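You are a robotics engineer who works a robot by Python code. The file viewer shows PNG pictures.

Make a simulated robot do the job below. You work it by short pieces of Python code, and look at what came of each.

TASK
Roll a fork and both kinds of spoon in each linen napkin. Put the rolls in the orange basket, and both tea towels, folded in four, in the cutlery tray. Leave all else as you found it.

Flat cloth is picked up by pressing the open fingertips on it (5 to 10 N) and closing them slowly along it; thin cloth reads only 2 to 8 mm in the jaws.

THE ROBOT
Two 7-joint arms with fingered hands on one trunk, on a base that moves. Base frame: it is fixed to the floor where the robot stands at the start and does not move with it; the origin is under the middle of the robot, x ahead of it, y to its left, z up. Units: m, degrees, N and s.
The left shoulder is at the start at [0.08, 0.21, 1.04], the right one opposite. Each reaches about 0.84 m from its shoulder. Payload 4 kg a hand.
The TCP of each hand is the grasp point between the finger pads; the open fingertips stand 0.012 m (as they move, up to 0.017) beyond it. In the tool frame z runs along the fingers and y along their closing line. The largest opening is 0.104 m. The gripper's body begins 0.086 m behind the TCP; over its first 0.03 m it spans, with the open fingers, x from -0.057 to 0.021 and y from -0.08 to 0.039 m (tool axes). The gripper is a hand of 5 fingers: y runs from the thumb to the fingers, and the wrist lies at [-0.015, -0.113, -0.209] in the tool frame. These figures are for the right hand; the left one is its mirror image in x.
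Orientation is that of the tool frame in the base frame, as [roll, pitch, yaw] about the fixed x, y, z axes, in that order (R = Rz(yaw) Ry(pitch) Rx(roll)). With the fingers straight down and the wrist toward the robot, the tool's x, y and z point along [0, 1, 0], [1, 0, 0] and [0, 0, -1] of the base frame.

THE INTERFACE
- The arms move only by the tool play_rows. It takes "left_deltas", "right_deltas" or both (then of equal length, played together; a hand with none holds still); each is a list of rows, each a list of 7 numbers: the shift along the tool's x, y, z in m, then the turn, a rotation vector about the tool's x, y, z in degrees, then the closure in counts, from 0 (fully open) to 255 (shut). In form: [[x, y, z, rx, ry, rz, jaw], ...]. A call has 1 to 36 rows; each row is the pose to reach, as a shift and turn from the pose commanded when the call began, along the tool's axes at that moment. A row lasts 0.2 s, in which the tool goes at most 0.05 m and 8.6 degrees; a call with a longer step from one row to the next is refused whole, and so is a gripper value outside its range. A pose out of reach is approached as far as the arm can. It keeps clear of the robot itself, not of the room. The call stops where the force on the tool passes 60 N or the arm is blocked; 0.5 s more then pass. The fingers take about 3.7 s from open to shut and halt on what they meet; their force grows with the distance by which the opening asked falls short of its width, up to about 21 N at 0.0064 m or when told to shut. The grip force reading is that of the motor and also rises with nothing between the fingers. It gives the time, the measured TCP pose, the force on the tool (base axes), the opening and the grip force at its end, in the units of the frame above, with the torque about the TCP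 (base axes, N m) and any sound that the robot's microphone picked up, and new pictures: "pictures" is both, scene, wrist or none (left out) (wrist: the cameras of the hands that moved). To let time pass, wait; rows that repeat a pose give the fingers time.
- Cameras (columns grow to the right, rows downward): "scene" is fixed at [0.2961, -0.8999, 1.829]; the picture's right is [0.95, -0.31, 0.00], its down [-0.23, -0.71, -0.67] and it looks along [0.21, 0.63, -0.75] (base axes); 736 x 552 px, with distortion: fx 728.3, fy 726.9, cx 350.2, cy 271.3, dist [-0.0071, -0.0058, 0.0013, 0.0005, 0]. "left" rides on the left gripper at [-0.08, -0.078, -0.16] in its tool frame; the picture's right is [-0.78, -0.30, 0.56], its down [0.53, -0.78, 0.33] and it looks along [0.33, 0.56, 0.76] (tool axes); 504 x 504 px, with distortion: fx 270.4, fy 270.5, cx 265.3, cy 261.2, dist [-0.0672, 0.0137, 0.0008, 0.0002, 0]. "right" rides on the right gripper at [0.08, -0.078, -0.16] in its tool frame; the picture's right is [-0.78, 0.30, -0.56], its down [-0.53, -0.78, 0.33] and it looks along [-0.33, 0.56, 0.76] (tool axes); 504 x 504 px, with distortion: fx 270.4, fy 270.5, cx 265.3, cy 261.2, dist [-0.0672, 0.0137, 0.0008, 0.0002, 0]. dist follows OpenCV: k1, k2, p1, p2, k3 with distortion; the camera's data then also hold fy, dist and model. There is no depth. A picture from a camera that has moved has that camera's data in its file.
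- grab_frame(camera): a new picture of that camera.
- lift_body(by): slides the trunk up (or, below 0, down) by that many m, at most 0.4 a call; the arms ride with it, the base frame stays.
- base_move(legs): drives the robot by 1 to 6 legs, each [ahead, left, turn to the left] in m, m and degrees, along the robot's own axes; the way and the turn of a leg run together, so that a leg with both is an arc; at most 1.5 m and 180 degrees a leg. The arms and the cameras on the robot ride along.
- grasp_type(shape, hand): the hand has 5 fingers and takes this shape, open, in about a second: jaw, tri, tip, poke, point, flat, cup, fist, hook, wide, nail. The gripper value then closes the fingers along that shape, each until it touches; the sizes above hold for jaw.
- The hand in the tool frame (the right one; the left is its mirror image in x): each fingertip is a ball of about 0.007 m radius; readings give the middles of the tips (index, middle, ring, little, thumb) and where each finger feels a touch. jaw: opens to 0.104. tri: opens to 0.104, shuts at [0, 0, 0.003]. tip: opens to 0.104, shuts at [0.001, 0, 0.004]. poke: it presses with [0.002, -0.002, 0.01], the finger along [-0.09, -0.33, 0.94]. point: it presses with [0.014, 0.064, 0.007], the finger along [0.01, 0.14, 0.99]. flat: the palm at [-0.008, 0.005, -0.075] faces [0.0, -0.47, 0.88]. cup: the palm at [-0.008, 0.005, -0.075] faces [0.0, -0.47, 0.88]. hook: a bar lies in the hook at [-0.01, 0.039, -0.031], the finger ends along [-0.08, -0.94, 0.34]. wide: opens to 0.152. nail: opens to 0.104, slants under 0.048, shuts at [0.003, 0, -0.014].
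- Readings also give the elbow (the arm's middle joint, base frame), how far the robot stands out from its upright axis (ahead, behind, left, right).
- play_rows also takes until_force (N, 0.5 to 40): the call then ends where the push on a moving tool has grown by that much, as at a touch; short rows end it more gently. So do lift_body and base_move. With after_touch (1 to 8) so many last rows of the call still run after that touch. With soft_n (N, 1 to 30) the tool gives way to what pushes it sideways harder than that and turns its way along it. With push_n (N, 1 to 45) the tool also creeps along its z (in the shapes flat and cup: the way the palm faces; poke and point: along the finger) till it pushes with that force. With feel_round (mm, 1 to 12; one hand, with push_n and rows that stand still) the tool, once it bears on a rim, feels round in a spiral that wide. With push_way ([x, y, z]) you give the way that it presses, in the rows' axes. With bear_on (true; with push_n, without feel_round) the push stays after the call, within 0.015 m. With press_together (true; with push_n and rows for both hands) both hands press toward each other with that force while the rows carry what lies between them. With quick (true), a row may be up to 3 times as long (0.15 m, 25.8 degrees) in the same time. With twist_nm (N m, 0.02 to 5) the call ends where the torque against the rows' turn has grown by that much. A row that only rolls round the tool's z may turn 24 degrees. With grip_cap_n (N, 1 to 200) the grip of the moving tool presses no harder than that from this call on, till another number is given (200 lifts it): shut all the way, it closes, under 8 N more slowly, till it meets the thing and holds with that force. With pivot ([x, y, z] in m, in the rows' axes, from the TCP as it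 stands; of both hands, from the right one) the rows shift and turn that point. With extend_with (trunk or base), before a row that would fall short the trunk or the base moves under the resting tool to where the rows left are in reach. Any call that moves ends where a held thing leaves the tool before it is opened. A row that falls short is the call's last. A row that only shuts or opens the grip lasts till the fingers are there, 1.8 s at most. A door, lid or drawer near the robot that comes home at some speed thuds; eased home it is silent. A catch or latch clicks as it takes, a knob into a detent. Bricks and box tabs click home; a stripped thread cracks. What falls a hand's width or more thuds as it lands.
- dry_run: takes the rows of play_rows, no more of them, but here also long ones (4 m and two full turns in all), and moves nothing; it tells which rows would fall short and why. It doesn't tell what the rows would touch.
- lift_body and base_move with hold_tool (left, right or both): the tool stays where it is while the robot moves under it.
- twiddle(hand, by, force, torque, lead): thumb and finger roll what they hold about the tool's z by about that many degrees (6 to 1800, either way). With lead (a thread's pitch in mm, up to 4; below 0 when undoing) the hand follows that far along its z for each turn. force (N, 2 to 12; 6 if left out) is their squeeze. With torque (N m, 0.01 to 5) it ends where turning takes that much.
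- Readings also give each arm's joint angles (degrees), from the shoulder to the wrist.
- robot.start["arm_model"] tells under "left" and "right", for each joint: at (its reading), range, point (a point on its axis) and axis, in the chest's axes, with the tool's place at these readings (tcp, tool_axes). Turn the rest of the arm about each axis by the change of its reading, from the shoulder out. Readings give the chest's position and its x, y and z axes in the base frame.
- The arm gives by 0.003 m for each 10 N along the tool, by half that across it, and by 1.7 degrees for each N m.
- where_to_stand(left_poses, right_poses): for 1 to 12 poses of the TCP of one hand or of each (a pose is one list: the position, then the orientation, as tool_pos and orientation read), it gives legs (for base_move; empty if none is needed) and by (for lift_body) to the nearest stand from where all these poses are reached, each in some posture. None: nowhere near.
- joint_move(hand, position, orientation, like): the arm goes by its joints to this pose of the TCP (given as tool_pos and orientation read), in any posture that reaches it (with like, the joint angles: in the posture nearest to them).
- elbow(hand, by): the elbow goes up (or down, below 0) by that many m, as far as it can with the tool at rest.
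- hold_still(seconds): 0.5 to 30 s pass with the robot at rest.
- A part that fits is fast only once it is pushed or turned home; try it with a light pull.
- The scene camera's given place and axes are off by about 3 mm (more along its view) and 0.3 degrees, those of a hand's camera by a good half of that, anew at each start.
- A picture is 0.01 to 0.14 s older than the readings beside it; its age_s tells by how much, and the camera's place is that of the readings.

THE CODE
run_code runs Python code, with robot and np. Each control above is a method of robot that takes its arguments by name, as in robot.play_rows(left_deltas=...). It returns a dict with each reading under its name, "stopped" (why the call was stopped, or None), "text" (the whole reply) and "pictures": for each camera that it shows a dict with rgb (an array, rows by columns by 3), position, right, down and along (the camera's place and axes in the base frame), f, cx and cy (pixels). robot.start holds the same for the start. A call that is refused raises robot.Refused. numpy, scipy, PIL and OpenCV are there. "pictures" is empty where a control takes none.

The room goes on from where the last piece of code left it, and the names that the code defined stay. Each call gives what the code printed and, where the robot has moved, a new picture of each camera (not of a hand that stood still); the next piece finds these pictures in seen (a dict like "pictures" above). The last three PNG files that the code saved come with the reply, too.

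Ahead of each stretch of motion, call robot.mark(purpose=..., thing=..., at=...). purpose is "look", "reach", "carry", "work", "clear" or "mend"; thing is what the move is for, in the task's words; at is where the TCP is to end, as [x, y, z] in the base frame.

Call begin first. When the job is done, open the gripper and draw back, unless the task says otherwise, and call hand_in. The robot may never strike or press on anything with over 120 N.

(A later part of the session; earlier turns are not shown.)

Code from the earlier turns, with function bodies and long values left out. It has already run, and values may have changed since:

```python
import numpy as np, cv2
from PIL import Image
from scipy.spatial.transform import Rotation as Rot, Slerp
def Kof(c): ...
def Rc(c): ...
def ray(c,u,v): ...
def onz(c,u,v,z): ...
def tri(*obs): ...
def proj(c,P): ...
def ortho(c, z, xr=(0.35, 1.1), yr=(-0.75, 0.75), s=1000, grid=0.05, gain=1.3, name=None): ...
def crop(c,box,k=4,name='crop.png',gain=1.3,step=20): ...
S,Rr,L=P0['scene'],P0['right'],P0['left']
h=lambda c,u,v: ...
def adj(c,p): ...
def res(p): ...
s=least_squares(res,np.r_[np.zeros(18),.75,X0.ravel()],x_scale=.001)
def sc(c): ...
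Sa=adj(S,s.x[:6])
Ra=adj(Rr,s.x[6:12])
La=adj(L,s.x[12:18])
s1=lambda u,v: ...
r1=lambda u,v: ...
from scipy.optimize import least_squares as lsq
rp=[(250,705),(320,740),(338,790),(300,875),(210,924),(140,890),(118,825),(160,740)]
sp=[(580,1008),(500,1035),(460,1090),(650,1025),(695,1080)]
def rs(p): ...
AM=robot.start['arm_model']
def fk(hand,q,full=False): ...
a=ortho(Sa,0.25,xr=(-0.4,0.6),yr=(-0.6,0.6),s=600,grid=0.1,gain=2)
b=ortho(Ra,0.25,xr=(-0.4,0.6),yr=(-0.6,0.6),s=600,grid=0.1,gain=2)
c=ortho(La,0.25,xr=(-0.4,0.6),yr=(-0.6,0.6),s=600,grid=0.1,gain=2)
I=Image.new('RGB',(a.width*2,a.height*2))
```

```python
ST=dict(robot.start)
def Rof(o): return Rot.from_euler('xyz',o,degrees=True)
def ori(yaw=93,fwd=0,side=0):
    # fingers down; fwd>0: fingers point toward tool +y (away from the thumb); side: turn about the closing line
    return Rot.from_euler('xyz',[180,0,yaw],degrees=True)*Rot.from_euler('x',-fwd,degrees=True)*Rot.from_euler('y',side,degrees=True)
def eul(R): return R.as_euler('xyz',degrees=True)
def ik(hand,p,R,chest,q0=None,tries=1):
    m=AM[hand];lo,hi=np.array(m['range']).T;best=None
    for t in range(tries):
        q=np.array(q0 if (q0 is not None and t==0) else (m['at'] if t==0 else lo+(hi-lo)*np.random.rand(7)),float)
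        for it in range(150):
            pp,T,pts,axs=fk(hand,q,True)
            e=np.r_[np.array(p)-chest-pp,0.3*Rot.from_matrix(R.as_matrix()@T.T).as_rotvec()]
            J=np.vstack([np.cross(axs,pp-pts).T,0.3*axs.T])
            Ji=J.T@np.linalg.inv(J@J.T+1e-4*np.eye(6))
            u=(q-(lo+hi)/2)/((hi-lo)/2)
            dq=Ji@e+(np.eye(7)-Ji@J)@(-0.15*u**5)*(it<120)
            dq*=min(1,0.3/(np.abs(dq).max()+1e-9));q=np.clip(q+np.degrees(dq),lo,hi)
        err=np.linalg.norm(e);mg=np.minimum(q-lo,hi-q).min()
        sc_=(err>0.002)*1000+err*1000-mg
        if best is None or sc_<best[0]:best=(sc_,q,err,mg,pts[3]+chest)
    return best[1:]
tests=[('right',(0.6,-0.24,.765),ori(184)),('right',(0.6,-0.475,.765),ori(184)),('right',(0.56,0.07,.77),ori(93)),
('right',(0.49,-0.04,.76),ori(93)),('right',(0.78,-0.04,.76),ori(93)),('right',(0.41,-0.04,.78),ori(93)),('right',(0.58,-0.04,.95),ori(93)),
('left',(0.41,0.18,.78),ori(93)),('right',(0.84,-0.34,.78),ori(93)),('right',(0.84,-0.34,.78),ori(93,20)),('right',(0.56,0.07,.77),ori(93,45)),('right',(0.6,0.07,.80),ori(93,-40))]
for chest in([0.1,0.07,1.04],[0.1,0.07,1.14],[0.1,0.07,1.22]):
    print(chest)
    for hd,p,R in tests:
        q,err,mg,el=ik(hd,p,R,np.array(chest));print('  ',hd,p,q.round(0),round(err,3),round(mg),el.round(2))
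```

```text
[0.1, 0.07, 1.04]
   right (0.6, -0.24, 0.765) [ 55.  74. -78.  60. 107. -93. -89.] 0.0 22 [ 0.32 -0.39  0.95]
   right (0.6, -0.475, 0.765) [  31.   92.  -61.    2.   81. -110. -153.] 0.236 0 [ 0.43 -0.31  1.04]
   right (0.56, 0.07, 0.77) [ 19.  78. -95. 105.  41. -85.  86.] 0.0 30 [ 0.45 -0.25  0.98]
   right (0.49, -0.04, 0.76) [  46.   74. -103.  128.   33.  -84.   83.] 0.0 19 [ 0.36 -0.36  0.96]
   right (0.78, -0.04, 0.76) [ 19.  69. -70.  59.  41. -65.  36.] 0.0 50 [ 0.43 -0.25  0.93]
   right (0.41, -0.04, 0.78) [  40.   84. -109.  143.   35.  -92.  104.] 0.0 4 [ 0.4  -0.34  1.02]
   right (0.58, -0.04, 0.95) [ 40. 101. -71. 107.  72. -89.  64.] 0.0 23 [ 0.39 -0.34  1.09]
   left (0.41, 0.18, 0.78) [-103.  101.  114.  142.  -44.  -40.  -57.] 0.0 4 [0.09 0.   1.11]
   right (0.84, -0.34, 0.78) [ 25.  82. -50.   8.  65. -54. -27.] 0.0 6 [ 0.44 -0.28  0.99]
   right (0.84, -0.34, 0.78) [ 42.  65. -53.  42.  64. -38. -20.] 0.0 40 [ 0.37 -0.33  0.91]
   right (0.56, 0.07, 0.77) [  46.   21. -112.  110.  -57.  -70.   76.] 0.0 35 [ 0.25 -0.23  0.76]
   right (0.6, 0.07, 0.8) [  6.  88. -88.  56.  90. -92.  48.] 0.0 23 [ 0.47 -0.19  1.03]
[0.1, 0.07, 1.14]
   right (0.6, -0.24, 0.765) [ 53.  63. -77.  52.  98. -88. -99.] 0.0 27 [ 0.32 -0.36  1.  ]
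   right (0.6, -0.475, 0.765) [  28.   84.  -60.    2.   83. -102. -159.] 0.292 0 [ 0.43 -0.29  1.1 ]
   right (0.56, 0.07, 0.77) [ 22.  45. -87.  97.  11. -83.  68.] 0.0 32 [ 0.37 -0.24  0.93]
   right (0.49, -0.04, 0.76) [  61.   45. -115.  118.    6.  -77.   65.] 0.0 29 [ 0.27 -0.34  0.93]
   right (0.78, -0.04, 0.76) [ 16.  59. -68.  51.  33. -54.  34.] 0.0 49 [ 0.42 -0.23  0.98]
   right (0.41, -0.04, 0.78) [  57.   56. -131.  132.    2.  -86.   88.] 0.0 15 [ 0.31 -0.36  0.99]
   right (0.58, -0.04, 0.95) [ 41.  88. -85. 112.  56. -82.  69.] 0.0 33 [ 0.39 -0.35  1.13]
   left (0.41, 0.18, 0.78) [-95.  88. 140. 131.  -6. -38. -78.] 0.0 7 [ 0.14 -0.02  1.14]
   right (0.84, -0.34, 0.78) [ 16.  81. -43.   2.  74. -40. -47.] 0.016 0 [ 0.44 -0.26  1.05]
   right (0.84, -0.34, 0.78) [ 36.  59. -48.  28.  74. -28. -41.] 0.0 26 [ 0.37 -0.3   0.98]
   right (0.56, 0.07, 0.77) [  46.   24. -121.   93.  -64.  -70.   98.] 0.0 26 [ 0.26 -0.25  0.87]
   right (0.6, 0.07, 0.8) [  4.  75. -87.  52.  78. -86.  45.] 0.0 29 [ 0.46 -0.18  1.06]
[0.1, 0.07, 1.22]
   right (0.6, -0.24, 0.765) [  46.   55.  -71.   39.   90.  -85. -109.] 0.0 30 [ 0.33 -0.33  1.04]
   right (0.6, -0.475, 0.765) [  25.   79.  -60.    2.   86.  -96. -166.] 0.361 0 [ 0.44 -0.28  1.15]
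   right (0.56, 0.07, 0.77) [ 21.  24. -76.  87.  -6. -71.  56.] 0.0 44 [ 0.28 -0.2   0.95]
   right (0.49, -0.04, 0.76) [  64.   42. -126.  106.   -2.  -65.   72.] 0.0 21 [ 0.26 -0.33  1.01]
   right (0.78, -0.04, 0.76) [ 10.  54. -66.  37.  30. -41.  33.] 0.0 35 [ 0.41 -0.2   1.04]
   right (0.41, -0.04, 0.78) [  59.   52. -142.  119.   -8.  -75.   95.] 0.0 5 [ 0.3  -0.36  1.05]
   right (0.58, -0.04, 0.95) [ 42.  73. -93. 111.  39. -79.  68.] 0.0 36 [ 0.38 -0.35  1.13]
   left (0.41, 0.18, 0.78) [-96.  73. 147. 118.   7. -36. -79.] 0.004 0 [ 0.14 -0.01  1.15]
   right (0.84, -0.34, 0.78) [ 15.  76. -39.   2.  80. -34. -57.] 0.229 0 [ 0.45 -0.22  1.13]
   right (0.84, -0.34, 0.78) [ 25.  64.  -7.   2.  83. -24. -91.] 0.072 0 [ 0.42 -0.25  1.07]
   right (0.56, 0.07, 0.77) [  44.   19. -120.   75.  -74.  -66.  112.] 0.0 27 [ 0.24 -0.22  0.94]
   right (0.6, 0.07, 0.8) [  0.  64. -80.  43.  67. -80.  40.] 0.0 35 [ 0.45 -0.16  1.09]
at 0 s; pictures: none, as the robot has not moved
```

```python
chest=np.array([0.08,0.07,1.14])
q=AM['right']['at']
for p,R in [((0.605,-0.24,.85),ori(50)),((0.605,-0.24,.765),ori(4)),((0.605,-0.33,.765),ori(4)),((0.605,-0.475,.765),ori(4)),((0.6,-0.1,.85),ori(50)),((0.56,0.07,.77),ori(93))]:
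    q,err,mg,el=ik('right',p,R,chest,q);print(p,q.round(0),round(err,3),round(mg),el.round(2))
q=AM['right']['at']
for p,R in [((0.605,-0.24,.765),ori(184)),((0.605,-0.33,.765),ori(184)),((0.605,-0.43,.765),ori(184)),((0.605,-0.475,.765),ori(184,-15))]:
    q,err,mg,el=ik('right',p,R,chest,q);print(p,q.round(0),round(err,3),round(mg),el.round(2))
for q0 in([60,60,100,114,-20,-90,-70],[60,60,-100,114,20,-90,70],[60,60,-100,114,-20,-90,-70]):
  for p in[(0.52,0.42,0.95),(0.49,0.18,0.76),(0.41,0.18,0.78),(0.78,0.18,0.76)]:
    q,err,mg,el=ik('left',p,ori(93),chest,q0);print(p,q.round(0),round(err,3),round(mg),el.round(2))
```

```text
(0.605, -0.24, 0.85) [ 57.  73. -93.  98.  36. -85.  83.] 0.0 30 [ 0.3  -0.39  1.05]
(0.605, -0.24, 0.765) [  39.   66.  -94.   74.   37. -101.  124.] 0.0 14 [ 0.36 -0.32  1.02]
(0.605, -0.33, 0.765) [ 49.  62. -88.  72.  28. -96. 110.] 0.0 19 [ 0.31 -0.35  1.  ]
(0.605, -0.475, 0.765) [ 57.  59. -72.  57.  18. -83.  86.] 0.0 32 [ 0.28 -0.36  0.98]
(0.6, -0.1, 0.85) [ 33.  80. -98.  97.  44. -93. 106.] 0.0 22 [ 0.39 -0.32  1.09]
(0.56, 0.07, 0.77) [ 21.  49. -87.  94.  15. -80.  69.] 0.0 35 [ 0.36 -0.24  0.94]
(0.605, -0.24, 0.765) [  46.   64.  -73.   43.   97.  -89. -102.] 0.0 26 [ 0.33 -0.34  1.  ]
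(0.605, -0.33, 0.765) [  42.   69.  -65.   20.   92.  -97. -119.] 0.0 18 [ 0.35 -0.34  1.02]
(0.605, -0.43, 0.765) [  27.   84.  -55.    2.   81.  -99. -151.] 0.247 0 [ 0.41 -0.29  1.1 ]
(0.605, -0.475, 0.765) [  33.   82.  -52.    2.   69.  -89. -143.] 0.193 0 [ 0.4 -0.3  1.1]
(0.52, 0.42, 0.95) [-27.  94.  88. 115. -57. -87. -86.] 0.0 28 [0.42 0.13 1.16]
(0.49, 0.18, 0.76) [-85.  71. 121. 114. -28. -45. -53.] 0.0 22 [ 0.16 -0.01  1.05]
(0.41, 0.18, 0.78) [-93.  85. 135. 128. -13. -39. -73.] 0.0 12 [ 0.13 -0.02  1.13]
(0.78, 0.18, 0.76) [ -20.   91.  147.   43.   32.   16. -172.] 0.056 0 [0.43 0.17 1.16]
(0.52, 0.42, 0.95) [ 85.  72. -74. 115.  63. -79.  27.] 0.0 22 [0.16 0.57 1.04]
(0.49, 0.18, 0.76) [  59.   35. -107.  114.    2.  -82.   61.] 0.0 33 [0.23 0.44 0.9 ]
(0.41, 0.18, 0.78) [  55.   51. -125.  129.    3.  -91.   87.] 0.0 18 [0.28 0.49 0.96]
(0.78, 0.18, 0.76) [ 10.  61. -65.  43.  30. -54.  40.] 0.0 41 [0.41 0.34 0.99]
(0.52, 0.42, 0.95) [ 82.  66. -68. 115.  59. -85.  24.] 0.0 25 [0.18 0.55 1.01]
(0.49, 0.18, 0.76) [ 24.  -4. -45. 114. -17. -77.  21.] 0.0 33 [0.12 0.28 0.84]
(0.41, 0.18, 0.78) [ 25. -26. -45. 129. -27. -72.  13.] 0.0 18 [0.02 0.23 0.88]
(0.78, 0.18, 0.76) [ -1.  52. -25.  43.   5. -57.  25.] 0.0 41 [0.38 0.29 0.94]
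at 0 s; pictures: none, as the robot has not moved
```

```python
from scipy.interpolate import PchipInterpolator, CubicSpline
CMD={};JAW={'left':0,'right':0}
def upd(r,show=True,hands=('left','right')):
    global ST
    ST=r
    if show:
        print('t',r['t'],'stopped:',r['stopped'])
        for hd in hands:
            print(' ',hd,r[hd+'_tool_pos'],r[hd+'_orientation'],'F',r[hd+'_contact_force'],'w',r[hd+'_grip_width'],'gf',r[hd+'_grip_force'],'q',r[hd+'_joint angles'],'el',r[hd+'_elbow'])
        known=('t:','left_','right_','trunk','robot x','stands','chest')
        for ln in r['text'].split('\n'):
            if not ln.startswith(known) or 'touch' in ln or 'mean' in ln: print('  >',ln)
    return r
def meas(hd): return np.array(ST[hd+'_tool_pos']),Rof(ST[hd+'_orientation'])
def sync(*hs):
    for hd in hs or('left','right'):CMD[hd]=meas(hd)
def jw(w): return float(np.clip(255*(1-w/0.104),0,255))
def plan(W,v=0.04,w=7.0,nmin=2,ease=True,n=None):
    # W: {hand:[(p,R,jaw),...]} same number of waypoints per hand; returns absolute rows
    K={}
    for hd,wp in W.items():
        p0,R0=CMD[hd];P=[p0];RR=[R0];J=[JAW[hd]]
        for p,R,j in wp:
            P.append(P[-1] if p is None else np.array(p,float));RR.append(RR[-1] if R is None else R);J.append(J[-1] if j is None else j)
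        K[hd]=(np.array(P),RR,np.array(J,float))
    m=len(next(iter(K.values()))[0]);c=[0]
    for i in range(1,m):
        c.append(c[-1]+max(max(np.linalg.norm(P[i]-P[i-1])/v,np.degrees((RR[i-1].inv()*RR[i]).magnitude())/w,abs(J[i]-J[i-1])/20,1e-3) for P,RR,J in K.values()))
    c=np.array(c);N=n or max(nmin,int(np.ceil(c[-1]))+(2 if ease else 0))
    while True:
        if ease and N>=4:
            wt=np.ones(N);wt[0]=.5;wt[-1]=.3;wt[-2]=.7
        else: wt=np.ones(N)
        t=np.cumsum(wt)/wt.sum()*c[-1];t[-1]=c[-1];out={};ok=True
        for hd,(P,RR,J) in K.items():
            pp=PchipInterpolator(c,P)(t) if m>2 else P[0]+np.outer(t/c[-1],P[1]-P[0])
            rr=Slerp(c,Rot.concatenate(RR))(t);jj=np.interp(t,c,J)
            out[hd]=[(pp[i],rr[i],jj[i]) for i in range(N)]
            pa=np.vstack([P[0],pp]);ra=Rot.concatenate([RR[0],rr])
            if np.linalg.norm(np.diff(pa,axis=0),axis=1).max()>0.049 or np.degrees((ra[:-1].inv()*ra[1:]).magnitude()).max()>8.4: ok=False
        if ok:return out
        N+=1
def rel(hd,rows):
    p0,R0=CMD[hd]
    return [[*map(float,R0.inv().apply(p-p0)),*map(float,np.degrees((R0.inv()*R).as_rotvec())),int(round(j))] for p,R,j in rows]
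def play(A,show=True,**kw):
    N=len(next(iter(A.values())))
    for i in range(0,N,36):
        B={hd:a[i:i+36] for hd,a in A.items()}
        r=robot.play_rows(**{hd+'_deltas':rel(hd,a) for hd,a in B.items()},**kw)
        upd(r,show,tuple(A))
        for hd,a in B.items():
            JAW[hd]=int(round(a[-1][2]))
            CMD[hd]=meas(hd) if (r['stopped'] or 'push_n' in kw) else (a[-1][0],a[-1][1])
        if r['stopped']:break
    return r
def go(L=None,R=None,v=0.04,w=7.0,n=None,ease=True,hold=0,dry=False,show=True,**kw):
    W={}
    if L:W['left']=L
    if R:W['right']=R
    A=plan(W,v,w,n=n,ease=ease)
    for hd in A:A[hd]+= [A[hd][-1]]*hold
    if dry:
        st=max(1,int(np.ceil(len(A[hd])/36)))
        r=robot.dry_run(**{hd+'_deltas':rel(hd,a[::-1][::st][::-1]) for hd,a in A.items()});print(len(A[hd]),'rows;',r['text']);return r
    return play(A,show,**kw)
def mark(p,t,at): robot.mark(purpose=p,thing=t,at=[float(x) for x in at])
mark('reach','fork',[0.52,-0.2,1.07])
upd(robot.lift_body(by=0.10),False)
upd(robot.base_move(legs=[[0.08,0.07,0]]),False)
mark('clear','linen napkin',[0.52,0.42,1.0])
r=upd(robot.joint_move(hand='left',position=[0.52,0.42,1.0],orientation=[180,0,93],like=[85,72,-74,115,63,-79,27]))
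sync();print(r['robot x, y, heading'],r['chest position'])
```

```text
t 8.9 stopped: None
  left [0.52, 0.42, 1.0003] [179.9, -0.2, 92.8] F [0.4, 0.2, 0.5] w 0.1036 gf 0.0 q [81.8, 76.3, -63.4, 113.8, 69.1, -86.7, 26.4] el [0.183, 0.568, 1.061]
  right [0.5205, -0.2022, 1.073] [-179.8, 0.0, 90.1] F [-1.1, -0.3, -0.7] w 0.1036 gf 0.0 q [68.5, 89.2, -54.1, 114.0, 78.1, -96.1, 40.3] el [0.256, -0.425, 1.125]
[0.0812, 0.0703, -0.1] [0.082, 0.0692, 1.1411]
at 9 s; pictures: scene, right, left
```

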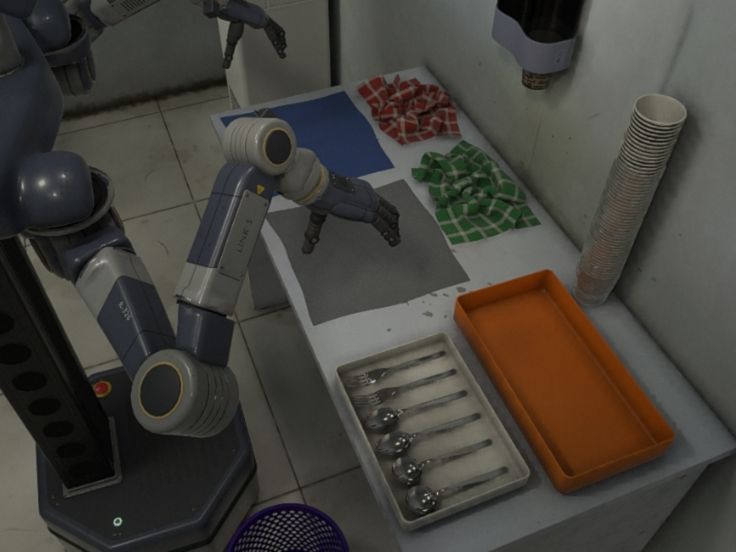

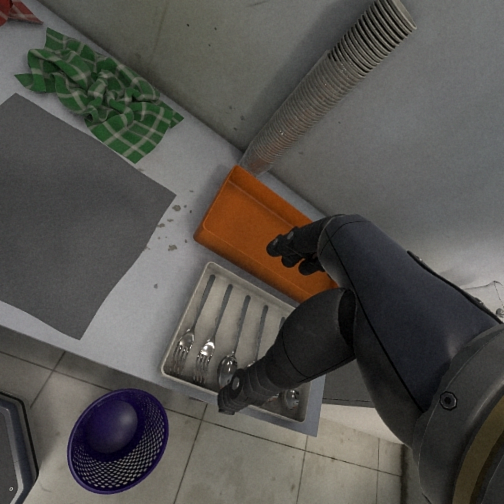

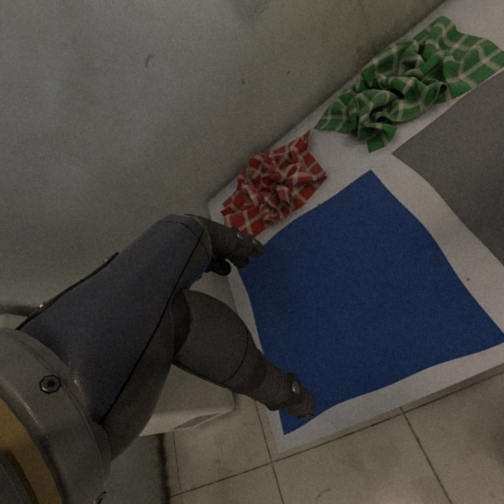

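```python
S1=sc(seen['scene'])
mark('reach','fork',[0.603,-0.280,0.763])
W=[((0.603,-0.280,0.87),ori(10),jw(0.04)),((0.603,-0.280,0.80),ori(3.7),jw(0.028))]
r=go(R=W,dry=True)
r=go(R=W);print(r['right_fingertips'])
```

```text
16 rows; every row is in reach
right fingertips at the last pose, as now bent (base frame): [[0.612, -0.338, 0.798], [0.595, -0.34, 0.797], [0.578, -0.341, 0.801], [0.563, -0.34, 0.82], [0.599, -0.221, 0.799]]
t 13.1 stopped: None
  right [0.6029, -0.2805, 0.8006] [-180.0, 0.0, 3.6] F [-0.5, -1.1, 0.9] w 0.0275 gf 0.0 q [45.5, 67.7, -90.1, 78.7, 35.8, -104.1, 117.8] el [0.341, -0.352, 1.026]
  > right joints allow a turn about the tool's z of: [80.0, -100.0]
[[0.0061, 0.0207, 0.0041], [-0.01, 0.0211, 0.0037], [-0.0272, 0.0224, 0.0007], [-0.0432, 0.0242, -0.0125], [0.0, -0.0203, 0.0024]]
at 13 s; pictures: scene, right
```

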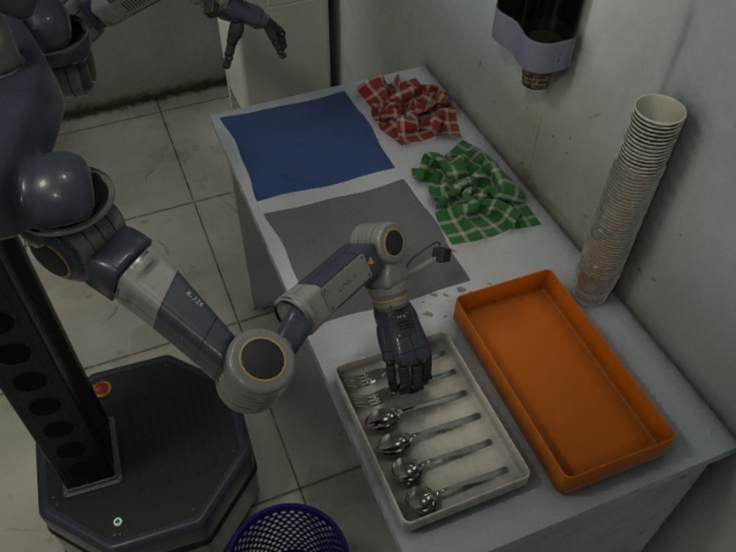

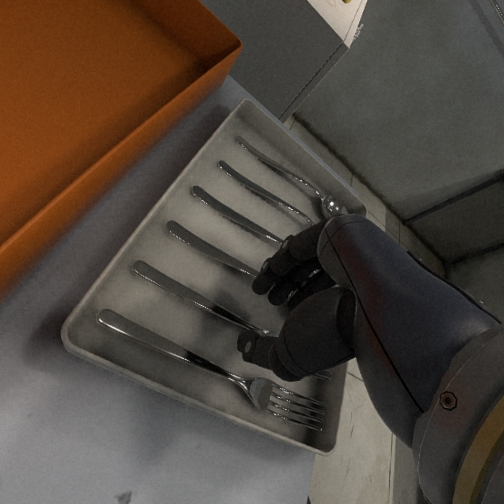

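```python
R2=seen['right']
def both(z,xr,yr,s_=3000,cams=None,name='o.png',grid=0.02,gain=1.6):
    ims=[ortho(c,z,xr,yr,s_,grid,gain) for c in cams]
    w_,h_=ims[0].size
    if w_>h_:
        I=Image.new('RGB',(w_,h_*len(ims)));[I.paste(m,(0,h_*i)) for i,m in enumerate(ims)]
    else:
        I=Image.new('RGB',(w_*len(ims),h_));[I.paste(m,(w_*i,0)) for i,m in enumerate(ims)]
    I.save(name)
both(0.761,(0.49,0.71),(-0.52,-0.2),cams=[R2,S1])
crop(R2,(60,100,380,460),k=3,name='c1.png',gain=1.8)
```

```text
at 13 s; pictures: o.png, c1.png
```

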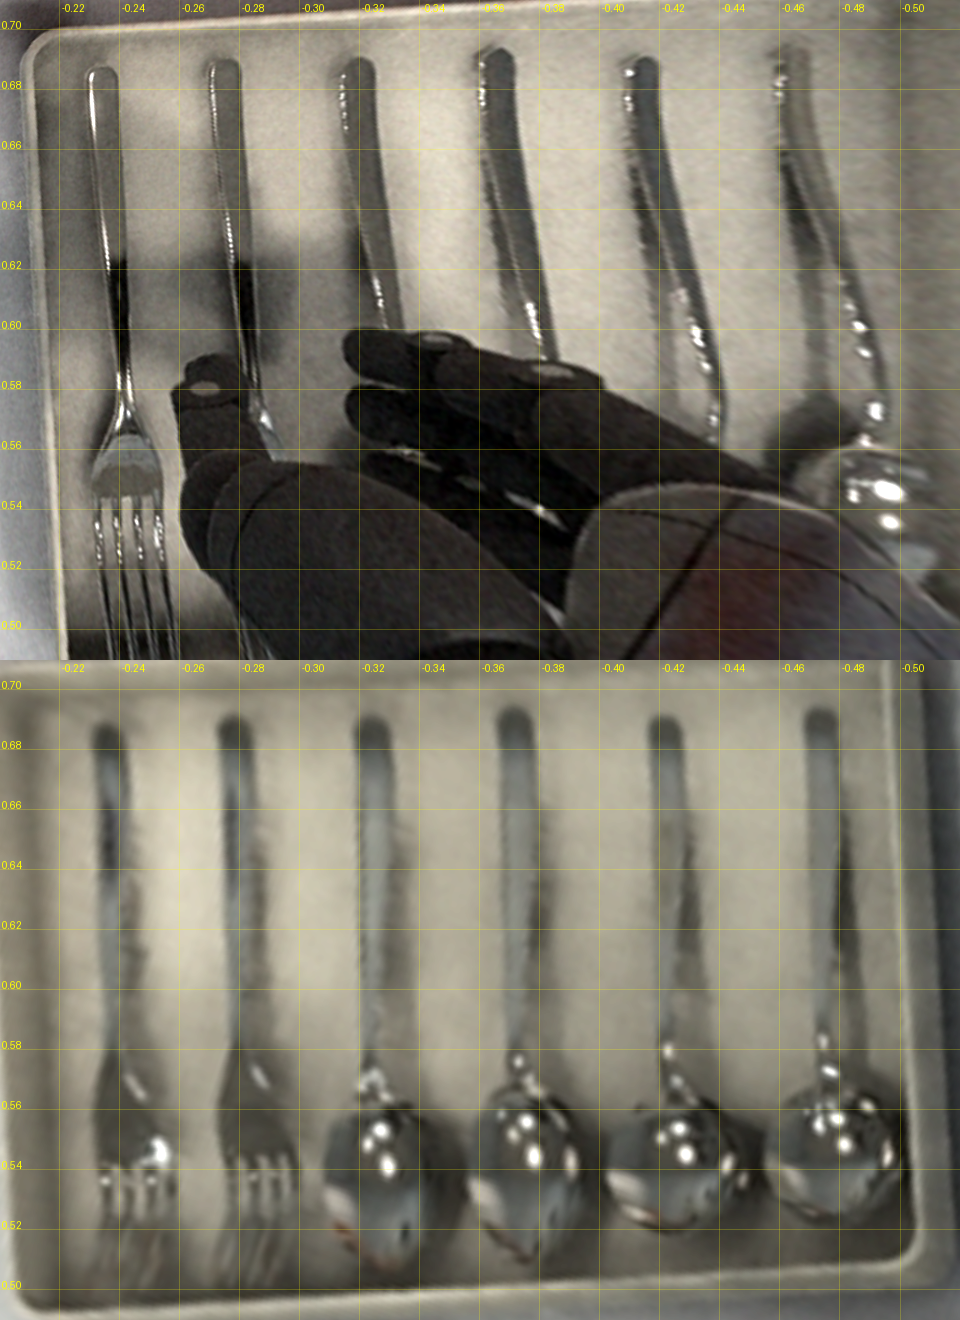

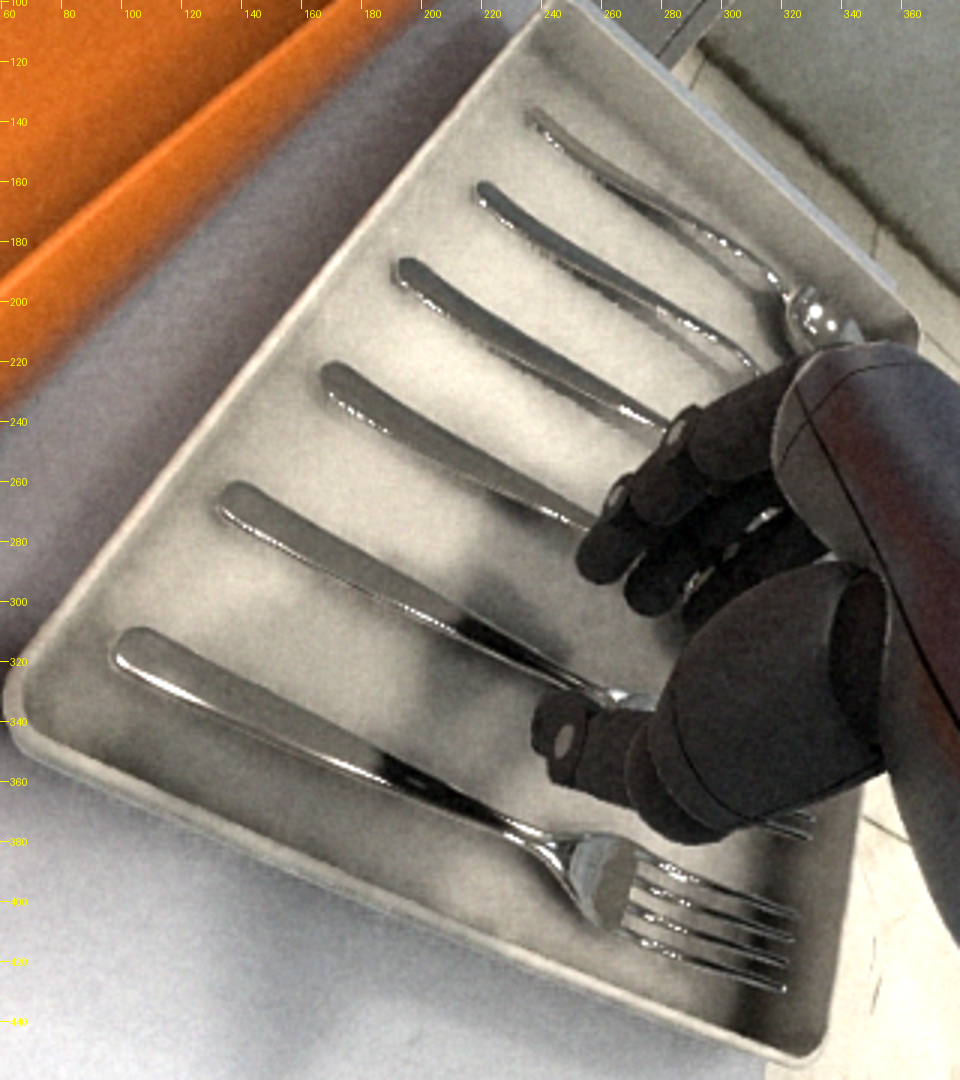

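```python
r=go(R=[((0.605,-0.281,0.773),ori(3.7),None)],v=0.02)
r=go(R=[((0.605,-0.281,0.758),None,None)],v=0.002,ease=False,until_force=5)
```

```text
t 14.2 stopped: None
  right [0.6045, -0.2816, 0.7741] [-180.0, 0.1, 3.6] F [-0.2, -0.6, 0.4] w 0.0275 gf 0.1 q [44.9, 65.1, -91.5, 75.8, 33.6, -101.0, 118.1] el [0.339, -0.347, 1.014]
  > right joints allow a turn about the tool's z of: [90.0, -90.0]
t 16.1 stopped: stopped in row 7 (right hand): the force on the tool changed by as much as was asked; the commanded pose now lies on the row's line, as far along as the tool got
  right [0.6045, -0.2816, 0.7662] [-180.0, 0.0, 3.6] F [0.2, -0.8, 2.0] w 0.0284 gf 0.0 q [44.8, 64.2, -91.7, 75.1, 32.9, -100.1, 118.2] el [0.338, -0.345, 1.01]
  > right_touch: [-, [-0.0072, 0.0194, 0.0123], -, -, [0.0035, -0.0242, 0.0126]]
  > right joints allow a turn about the tool's z of: [90.0, -90.0]
  > stopped in row 7 (right hand): the force on the tool changed by as much as was asked; the commanded pose now lies on the row's line, as far along as the tool got
at 16 s; pictures: scene, right
```

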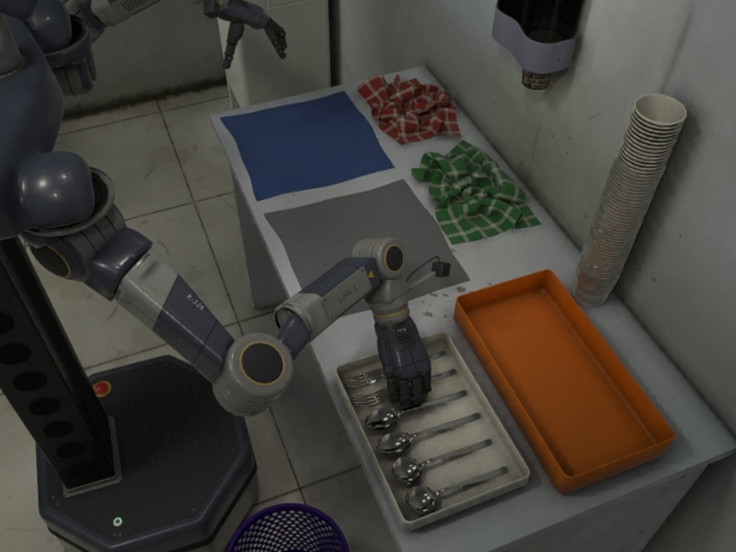

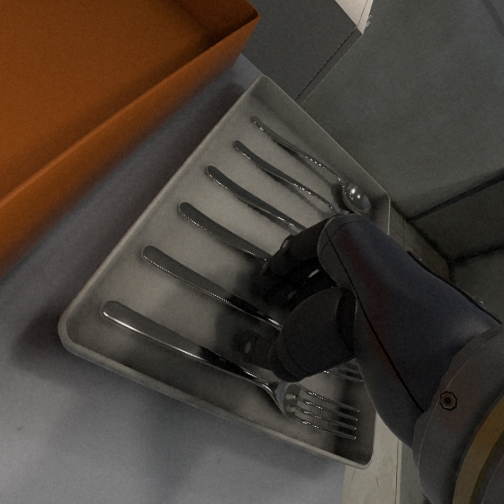

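```python
r=go(R=[((0.6045,-0.2812,0.7668),None,255)],n=5,ease=False,hold=2,grip_cap_n=12)
print(r['right_fingertips'])
mark('carry','fork',[0.565,0.075,0.77])
r=go(R=[((0.6045,-0.2812,0.82),None,255)],v=0.015)
print(r['right_fingertips'])
```

```text
t 17.1 stopped: stopped in row 2 (right hand): the held thing left the tool; the commanded pose is now the measured one
  right [0.6049, -0.2806, 0.7664] [180.0, 0.1, 3.7] F [-0.1, -0.7, 1.2] w 0.0183 gf 10.1 q [44.6, 64.2, -91.6, 75.0, 32.9, -100.2, 118.3] el [0.339, -0.344, 1.01]
  > right_touch: [[0.0064, 0.0068, 0.0027], -, [-0.0291, 0.0079, 0.0025], -, [0.0, -0.0003, 0.003]]
  > right joints allow a turn about the tool's z of: [90.0, -90.0]
  > stopped in row 2 (right hand): the held thing left the tool; the commanded pose is now the measured one
[[0.0066, 0.0134, 0.0028], [-0.0106, 0.0127, 0.0019], [-0.0272, 0.0139, 0.0015], [-0.0434, 0.015, -0.0119], [0.0011, -0.0053, -0.0017]]
t 18.1 stopped: stopped in row 4 (right hand): the held thing left the tool; the commanded pose is now the measured one
  right [0.6046, -0.2805, 0.7969] [179.9, 0.0, 3.6] F [0.1, 0.9, -1.5] w 0.0037 gf 0.1 q [45.2, 66.5, -89.1, 78.0, 34.1, -104.1, 117.0] el [0.34, -0.349, 1.02]
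  > right joints allow a turn about the tool's z of: [80.0, -100.0]
  > stopped in row 4 (right hand): the held thing left the tool; the commanded pose is now the measured one
[[0.0059, 0.0106, 0.0039], [-0.011, 0.0086, 0.0034], [-0.0271, 0.0078, -0.0002], [-0.0432, 0.0074, -0.012], [0.0, -0.0082, 0.0036]]
at 18 s; pictures: scene, right
```

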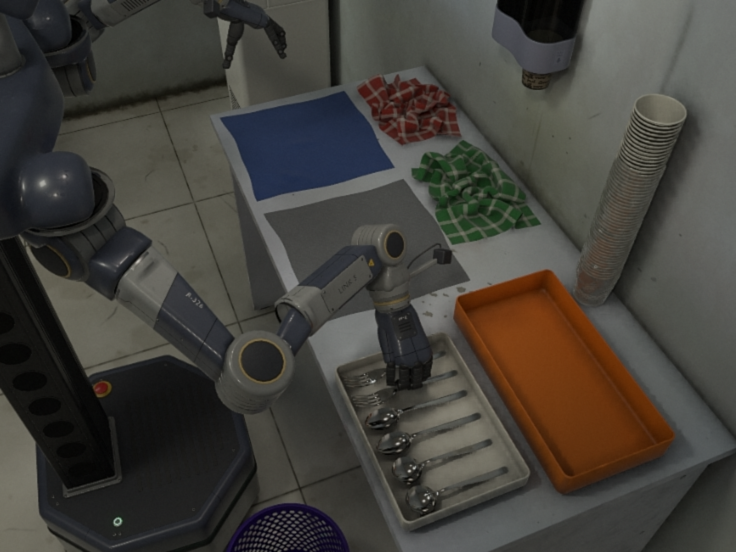

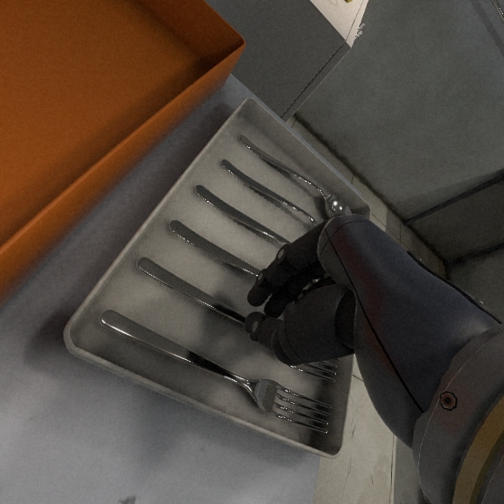

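```python
mark('mend','fork',[0.602,-0.281,0.765])
go(R=[((0.602,-0.281,0.808),None,None)],n=2,show=False)
r=upd(robot.grasp_type(shape='nail',hand='right'),hands=('right',));JAW['right']=0;print(r['right_fingertips'])
r=go(R=[((0.600,-0.281,0.806),ori(3.7),jw(0.035)),((0.600,-0.281,0.785),ori(3.7),jw(0.02))],hold=1);print(r['right_fingertips'])
```

```text
t 19.9 stopped: None
  right [0.602, -0.2808, 0.8077] [-180.0, 0.1, 3.6] F [-0.5, 0.9, -1.7] w 0.097 gf 0.0 q [45.7, 67.2, -88.2, 79.5, 34.6, -105.6, 116.6] el [0.339, -0.352, 1.023]
[[0.0009, 0.054, 0.0036], [-0.0097, -0.0047, -0.0438], [-0.0249, -0.0075, -0.0531], [-0.036, -0.0087, -0.058], [0.0004, -0.0567, 0.0022]]
t 28.0 stopped: None
  right [0.5997, -0.2809, 0.7853] [-180.0, 0.0, 3.6] F [-0.9, -0.6, -0.1] w 0.02 gf 0.2 q [45.8, 64.7, -89.6, 78.2, 32.6, -103.4, 117.2] el [0.335, -0.349, 1.012]
  > right joints allow a turn about the tool's z of: [80.0, -100.0]
[[0.0033, 0.0159, -0.0145], [-0.009, -0.0036, -0.0476], [-0.0255, -0.0071, -0.0562], [-0.0351, -0.0082, -0.0619], [0.002, -0.018, -0.0154]]
at 28 s; pictures: scene, right
```

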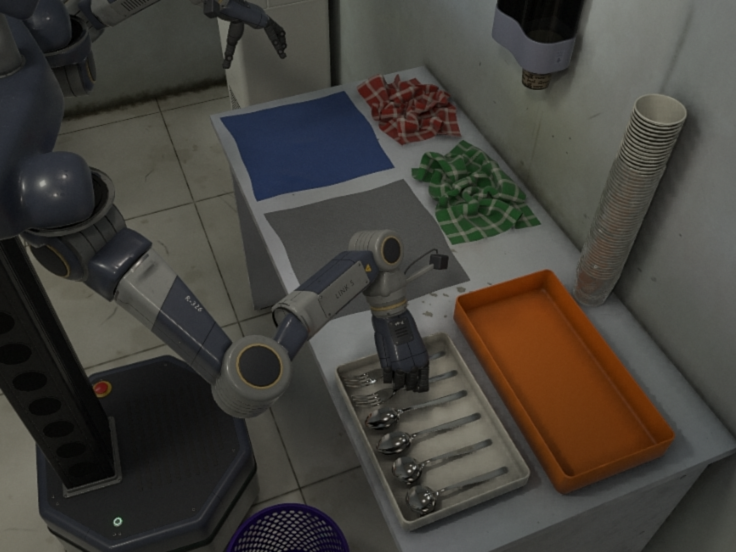

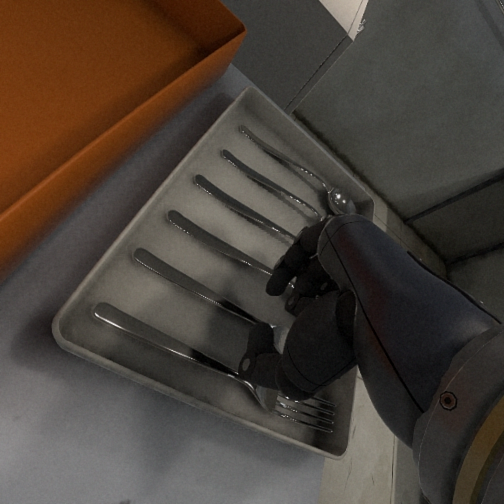

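```python
both(0.763,(0.49,0.71),(-0.40,-0.2),cams=[seen['right'],sc(seen['scene'])])
```

```text
at 28 s; pictures: o.png
```

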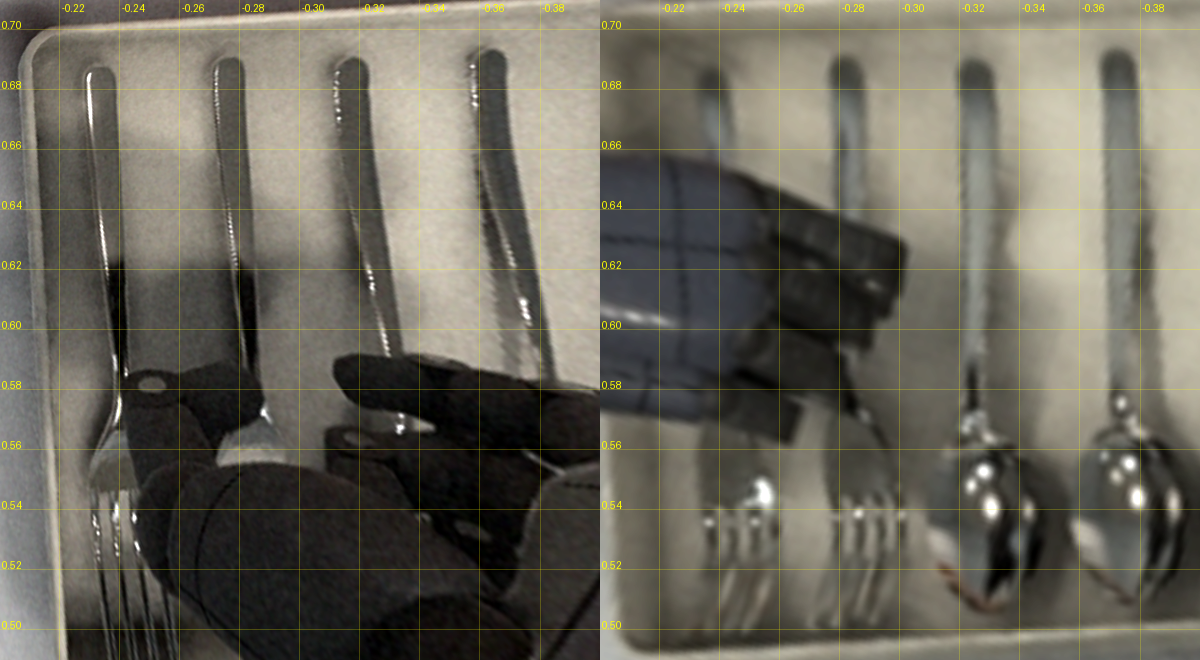

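```python
mark('mend','fork',[0.598,-0.2835,0.748])
r=go(R=[((0.598,-0.2835,0.753),ori(3.7),None)],v=0.015,hold=1)
r=go(R=[(None,None,None)],n=6,push_n=3);print(r['right_fingertips'])
```

```text
t 29.3 stopped: None
  right [0.598, -0.2835, 0.7534] [179.9, 0.0, 3.6] F [-0.3, 0.5, 2.2] w 0.0202 gf 0.1 q [45.9, 62.1, -92.2, 75.3, 30.8, -99.3, 118.4] el [0.331, -0.345, 1.0]
  > right_touch: [-, -, -, -, [-0.0009, -0.0409, -0.0123]]
  > right joints allow a turn about the tool's z of: [90.0, -90.0]
t 30.7 stopped: None
  right [0.5978, -0.2835, 0.7532] [-179.9, 0.0, 3.6] F [0.3, 0.0, 3.7] w 0.0207 gf 0.1 q [46.0, 62.0, -92.1, 75.3, 30.8, -99.2, 118.3] el [0.331, -0.345, 1.0]
  > left_mean force: [0.08, 1.02, 0.88]
  > right_mean force: [0.0, 0.23, 2.63]
  > right_touch: [-, -, -, -, [-0.0001, -0.0421, -0.0116]]
  > right joints allow a turn about the tool's z of: [90.0, -90.0]
[[0.0016, 0.0182, -0.0144], [-0.009, -0.0036, -0.0476], [-0.0256, -0.007, -0.0544], [-0.0351, -0.0082, -0.0619], [0.0035, -0.0187, -0.0153]]
at 31 s; pictures: scene, right
```

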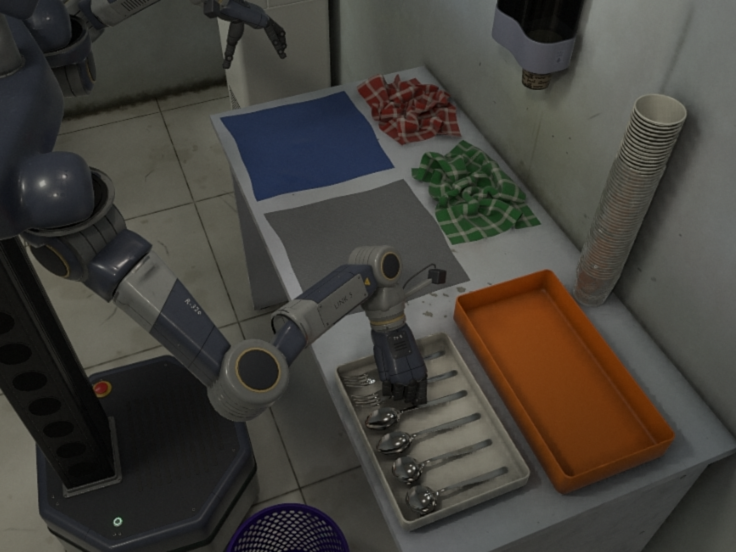

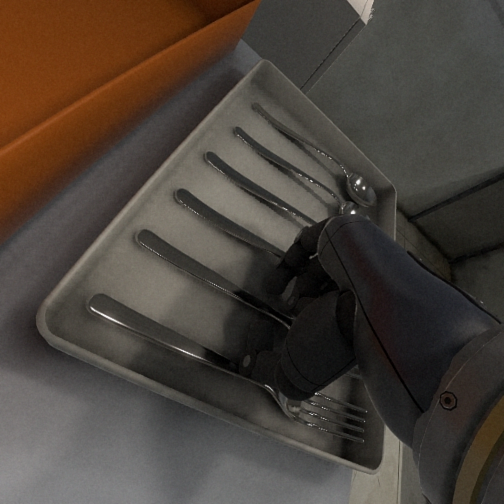

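```python
r=go(R=[((0.599,-0.286,0.7545),ori(3.7),jw(0.013))],n=2,hold=1,show=False)
r=go(R=[(None,None,None)],n=10,push_n=3);print(r['right_fingertips'])
crop(robot.grab_frame(camera='right')['pictures']['right'] ,(160,220,380,440),k=4,name='c1.png',gain=2.5)
```

```text
t 32.4 stopped: stopped in row 1 (right hand): the held thing left the tool; the commanded pose is now the measured one
  right [0.5991, -0.2857, 0.7528] [-180.0, 0.1, 3.6] F [0.1, 0.6, -0.2] w 0.013 gf 0.1 q [46.0, 62.1, -92.1, 74.9, 30.7, -99.0, 118.0] el [0.331, -0.345, 1.0]
  > right joints allow a turn about the tool's z of: [90.0, -90.0]
  > stopped in row 1 (right hand): the held thing left the tool; the commanded pose is now the measured one
[[0.0024, 0.0143, -0.0137], [-0.0094, -0.0051, -0.048], [-0.025, -0.007, -0.0555], [-0.0376, -0.009, -0.0622], [0.0031, -0.0152, -0.0152]]
at 32 s; pictures: scene, right, c1.png
```

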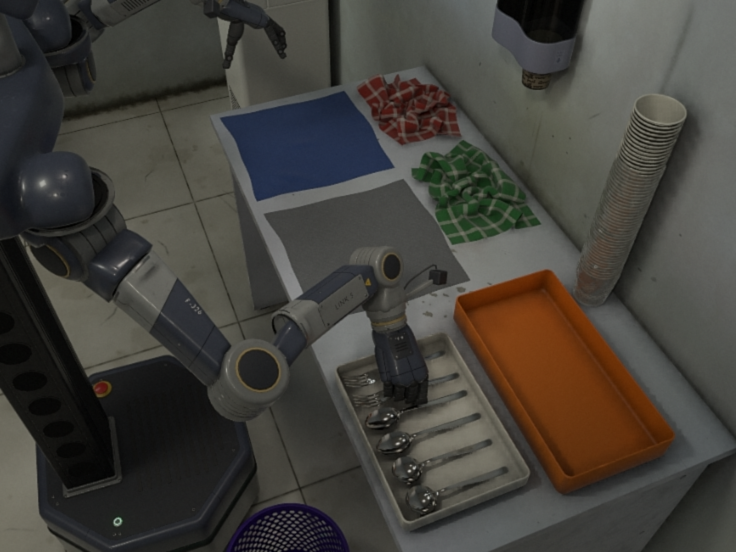

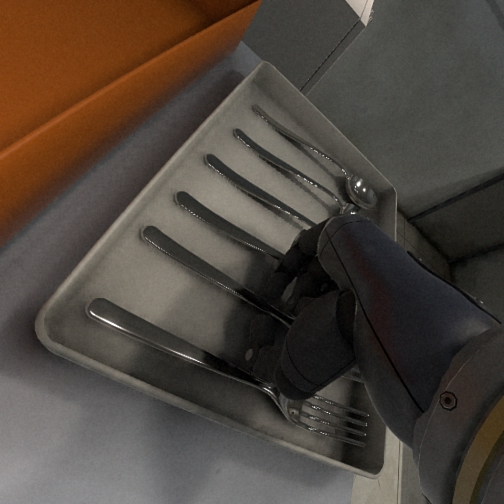

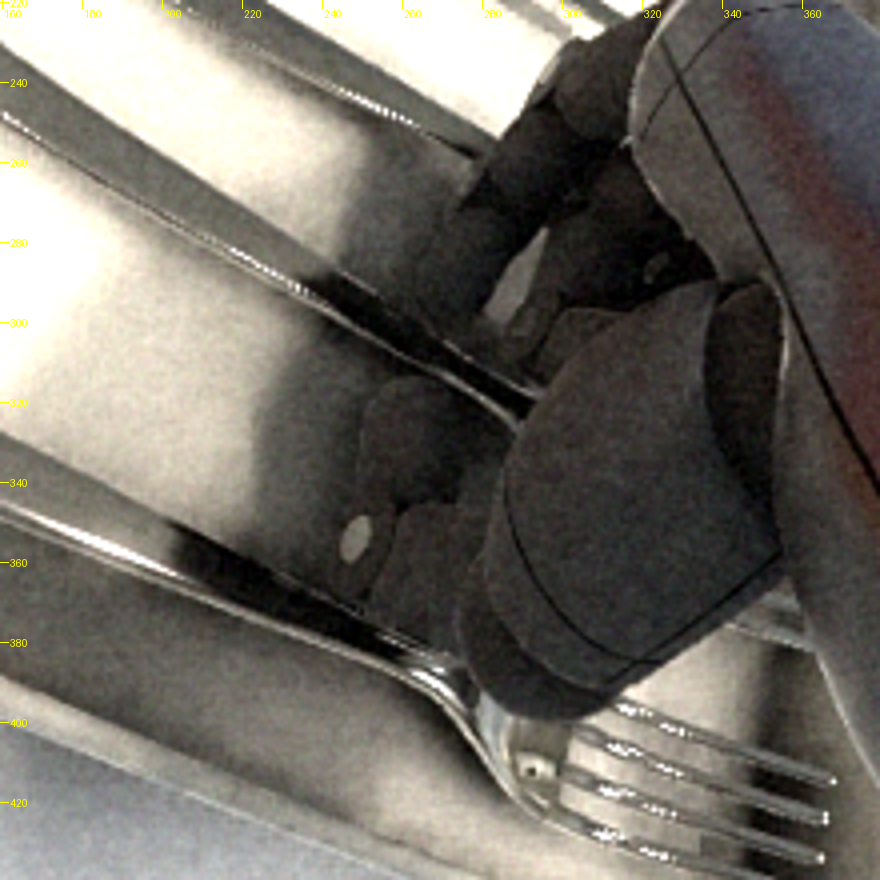

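```python
r=go(R=[(None,None,None)],n=8,push_n=3);print(r['right_fingertips'])
```

```text
t 34.3 stopped: None
  right [0.5992, -0.2861, 0.7471] [179.9, 0.0, 3.6] F [0.4, 0.2, 3.4] w 0.0132 gf 0.0 q [45.9, 61.5, -92.4, 74.2, 30.1, -98.2, 118.1] el [0.33, -0.344, 0.997]
  > left_mean force: [0.07, 1.0, 0.94]
  > right_mean force: [0.23, 0.14, 1.1]
  > right_touch: [[0.0066, 0.016, -0.0066], -, -, -, -]
  > right joints allow a turn about the tool's z of: [100.0, -90.0]
[[0.003, 0.0135, -0.0145], [-0.0094, -0.0051, -0.048], [-0.025, -0.007, -0.0555], [-0.0376, -0.009, -0.0622], [0.0031, -0.0152, -0.0152]]
at 34 s; pictures: scene, right
```

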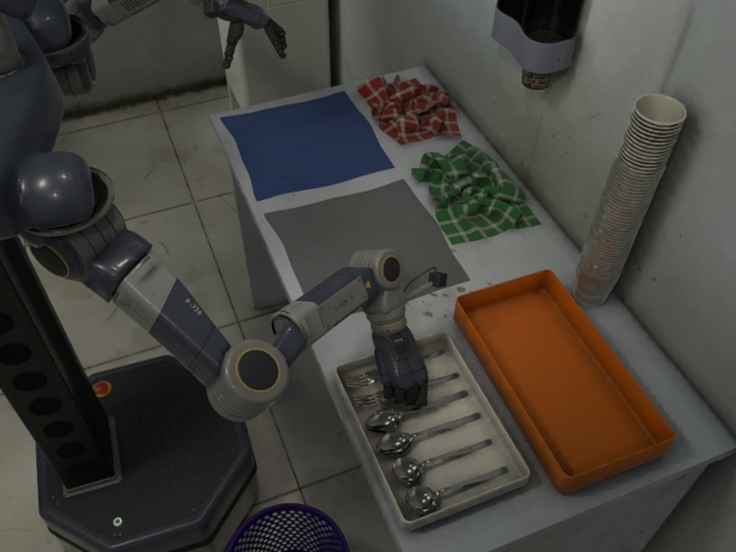

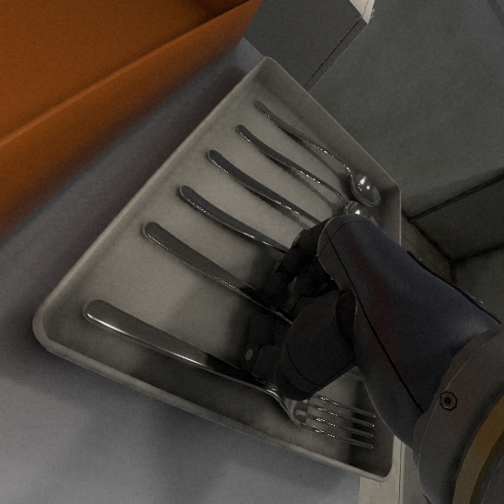

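```python
def still(hd,j,n=1): return {hd:[(*CMD[hd],j)]*n}
r=play(still('right',255,4),push_n=3,grip_cap_n=5);print(r['right_fingertips'])
if not r['stopped']:
    mark('carry','fork',[0.565,0.075,0.76])
    p=CMD['right'][0]
    r=go(R=[(p+[0,0,0.05],None,255)],v=0.009);print(r['right_fingertips'])
```

```text
t 36.0 stopped: None
  right [0.599, -0.2859, 0.7465] [179.9, 0.0, 3.7] F [0.7, -0.3, 3.5] w 0.0055 gf 4.6 q [45.9, 61.3, -92.3, 74.2, 30.0, -98.2, 118.1] el [0.33, -0.344, 0.997]
  > left_mean force: [0.06, 0.98, 0.96]
  > right_mean force: [0.39, -0.16, 2.39]
  > right_touch: [[0.0052, 0.0068, -0.0116], -, -, -, [0.0032, -0.0051, -0.0167]]
  > right joints allow a turn about the tool's z of: [100.0, -90.0]
[[0.0039, 0.0069, -0.0148], [-0.0077, -0.0038, -0.0555], [-0.0241, -0.0064, -0.0623], [-0.0357, -0.0071, -0.0676], [0.0032, -0.0105, -0.0156]]
t 38.1 stopped: None
  right [0.5989, -0.2859, 0.7951] [180.0, 0.1, 3.6] F [0.5, -0.4, -1.9] w 0.0 gf 3.1 q [46.7, 65.7, -89.1, 79.2, 33.2, -104.2, 116.4] el [0.334, -0.353, 1.016]
  > right joints allow a turn about the tool's z of: [80.0, -100.0]
[[0.004, 0.0059, -0.0141], [-0.0084, -0.0048, -0.054], [-0.0258, -0.0063, -0.0608], [-0.0356, -0.0072, -0.0665], [0.0027, -0.008, -0.0153]]
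at 38 s; pictures: scene, right
```

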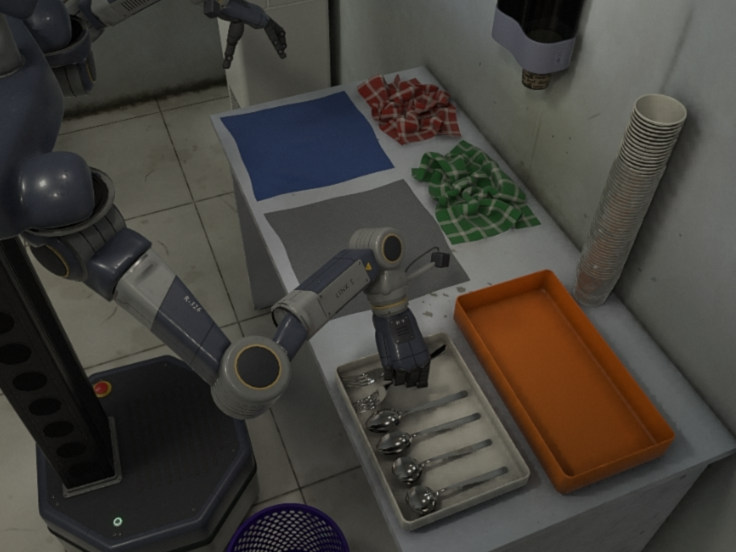

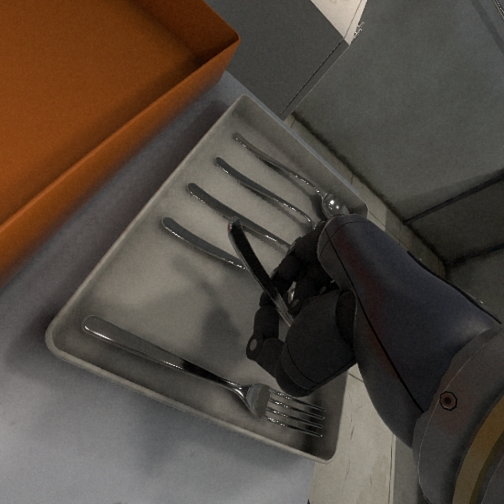

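```python
crop(seen['right'],(160,180,380,440),k=4,name='c1.png',gain=2.5)
crop(seen['scene'],(330,300,490,460),k=6,name='c2.png',gain=1.8)
```

```text
at 38 s; pictures: c1.png, c2.png
```

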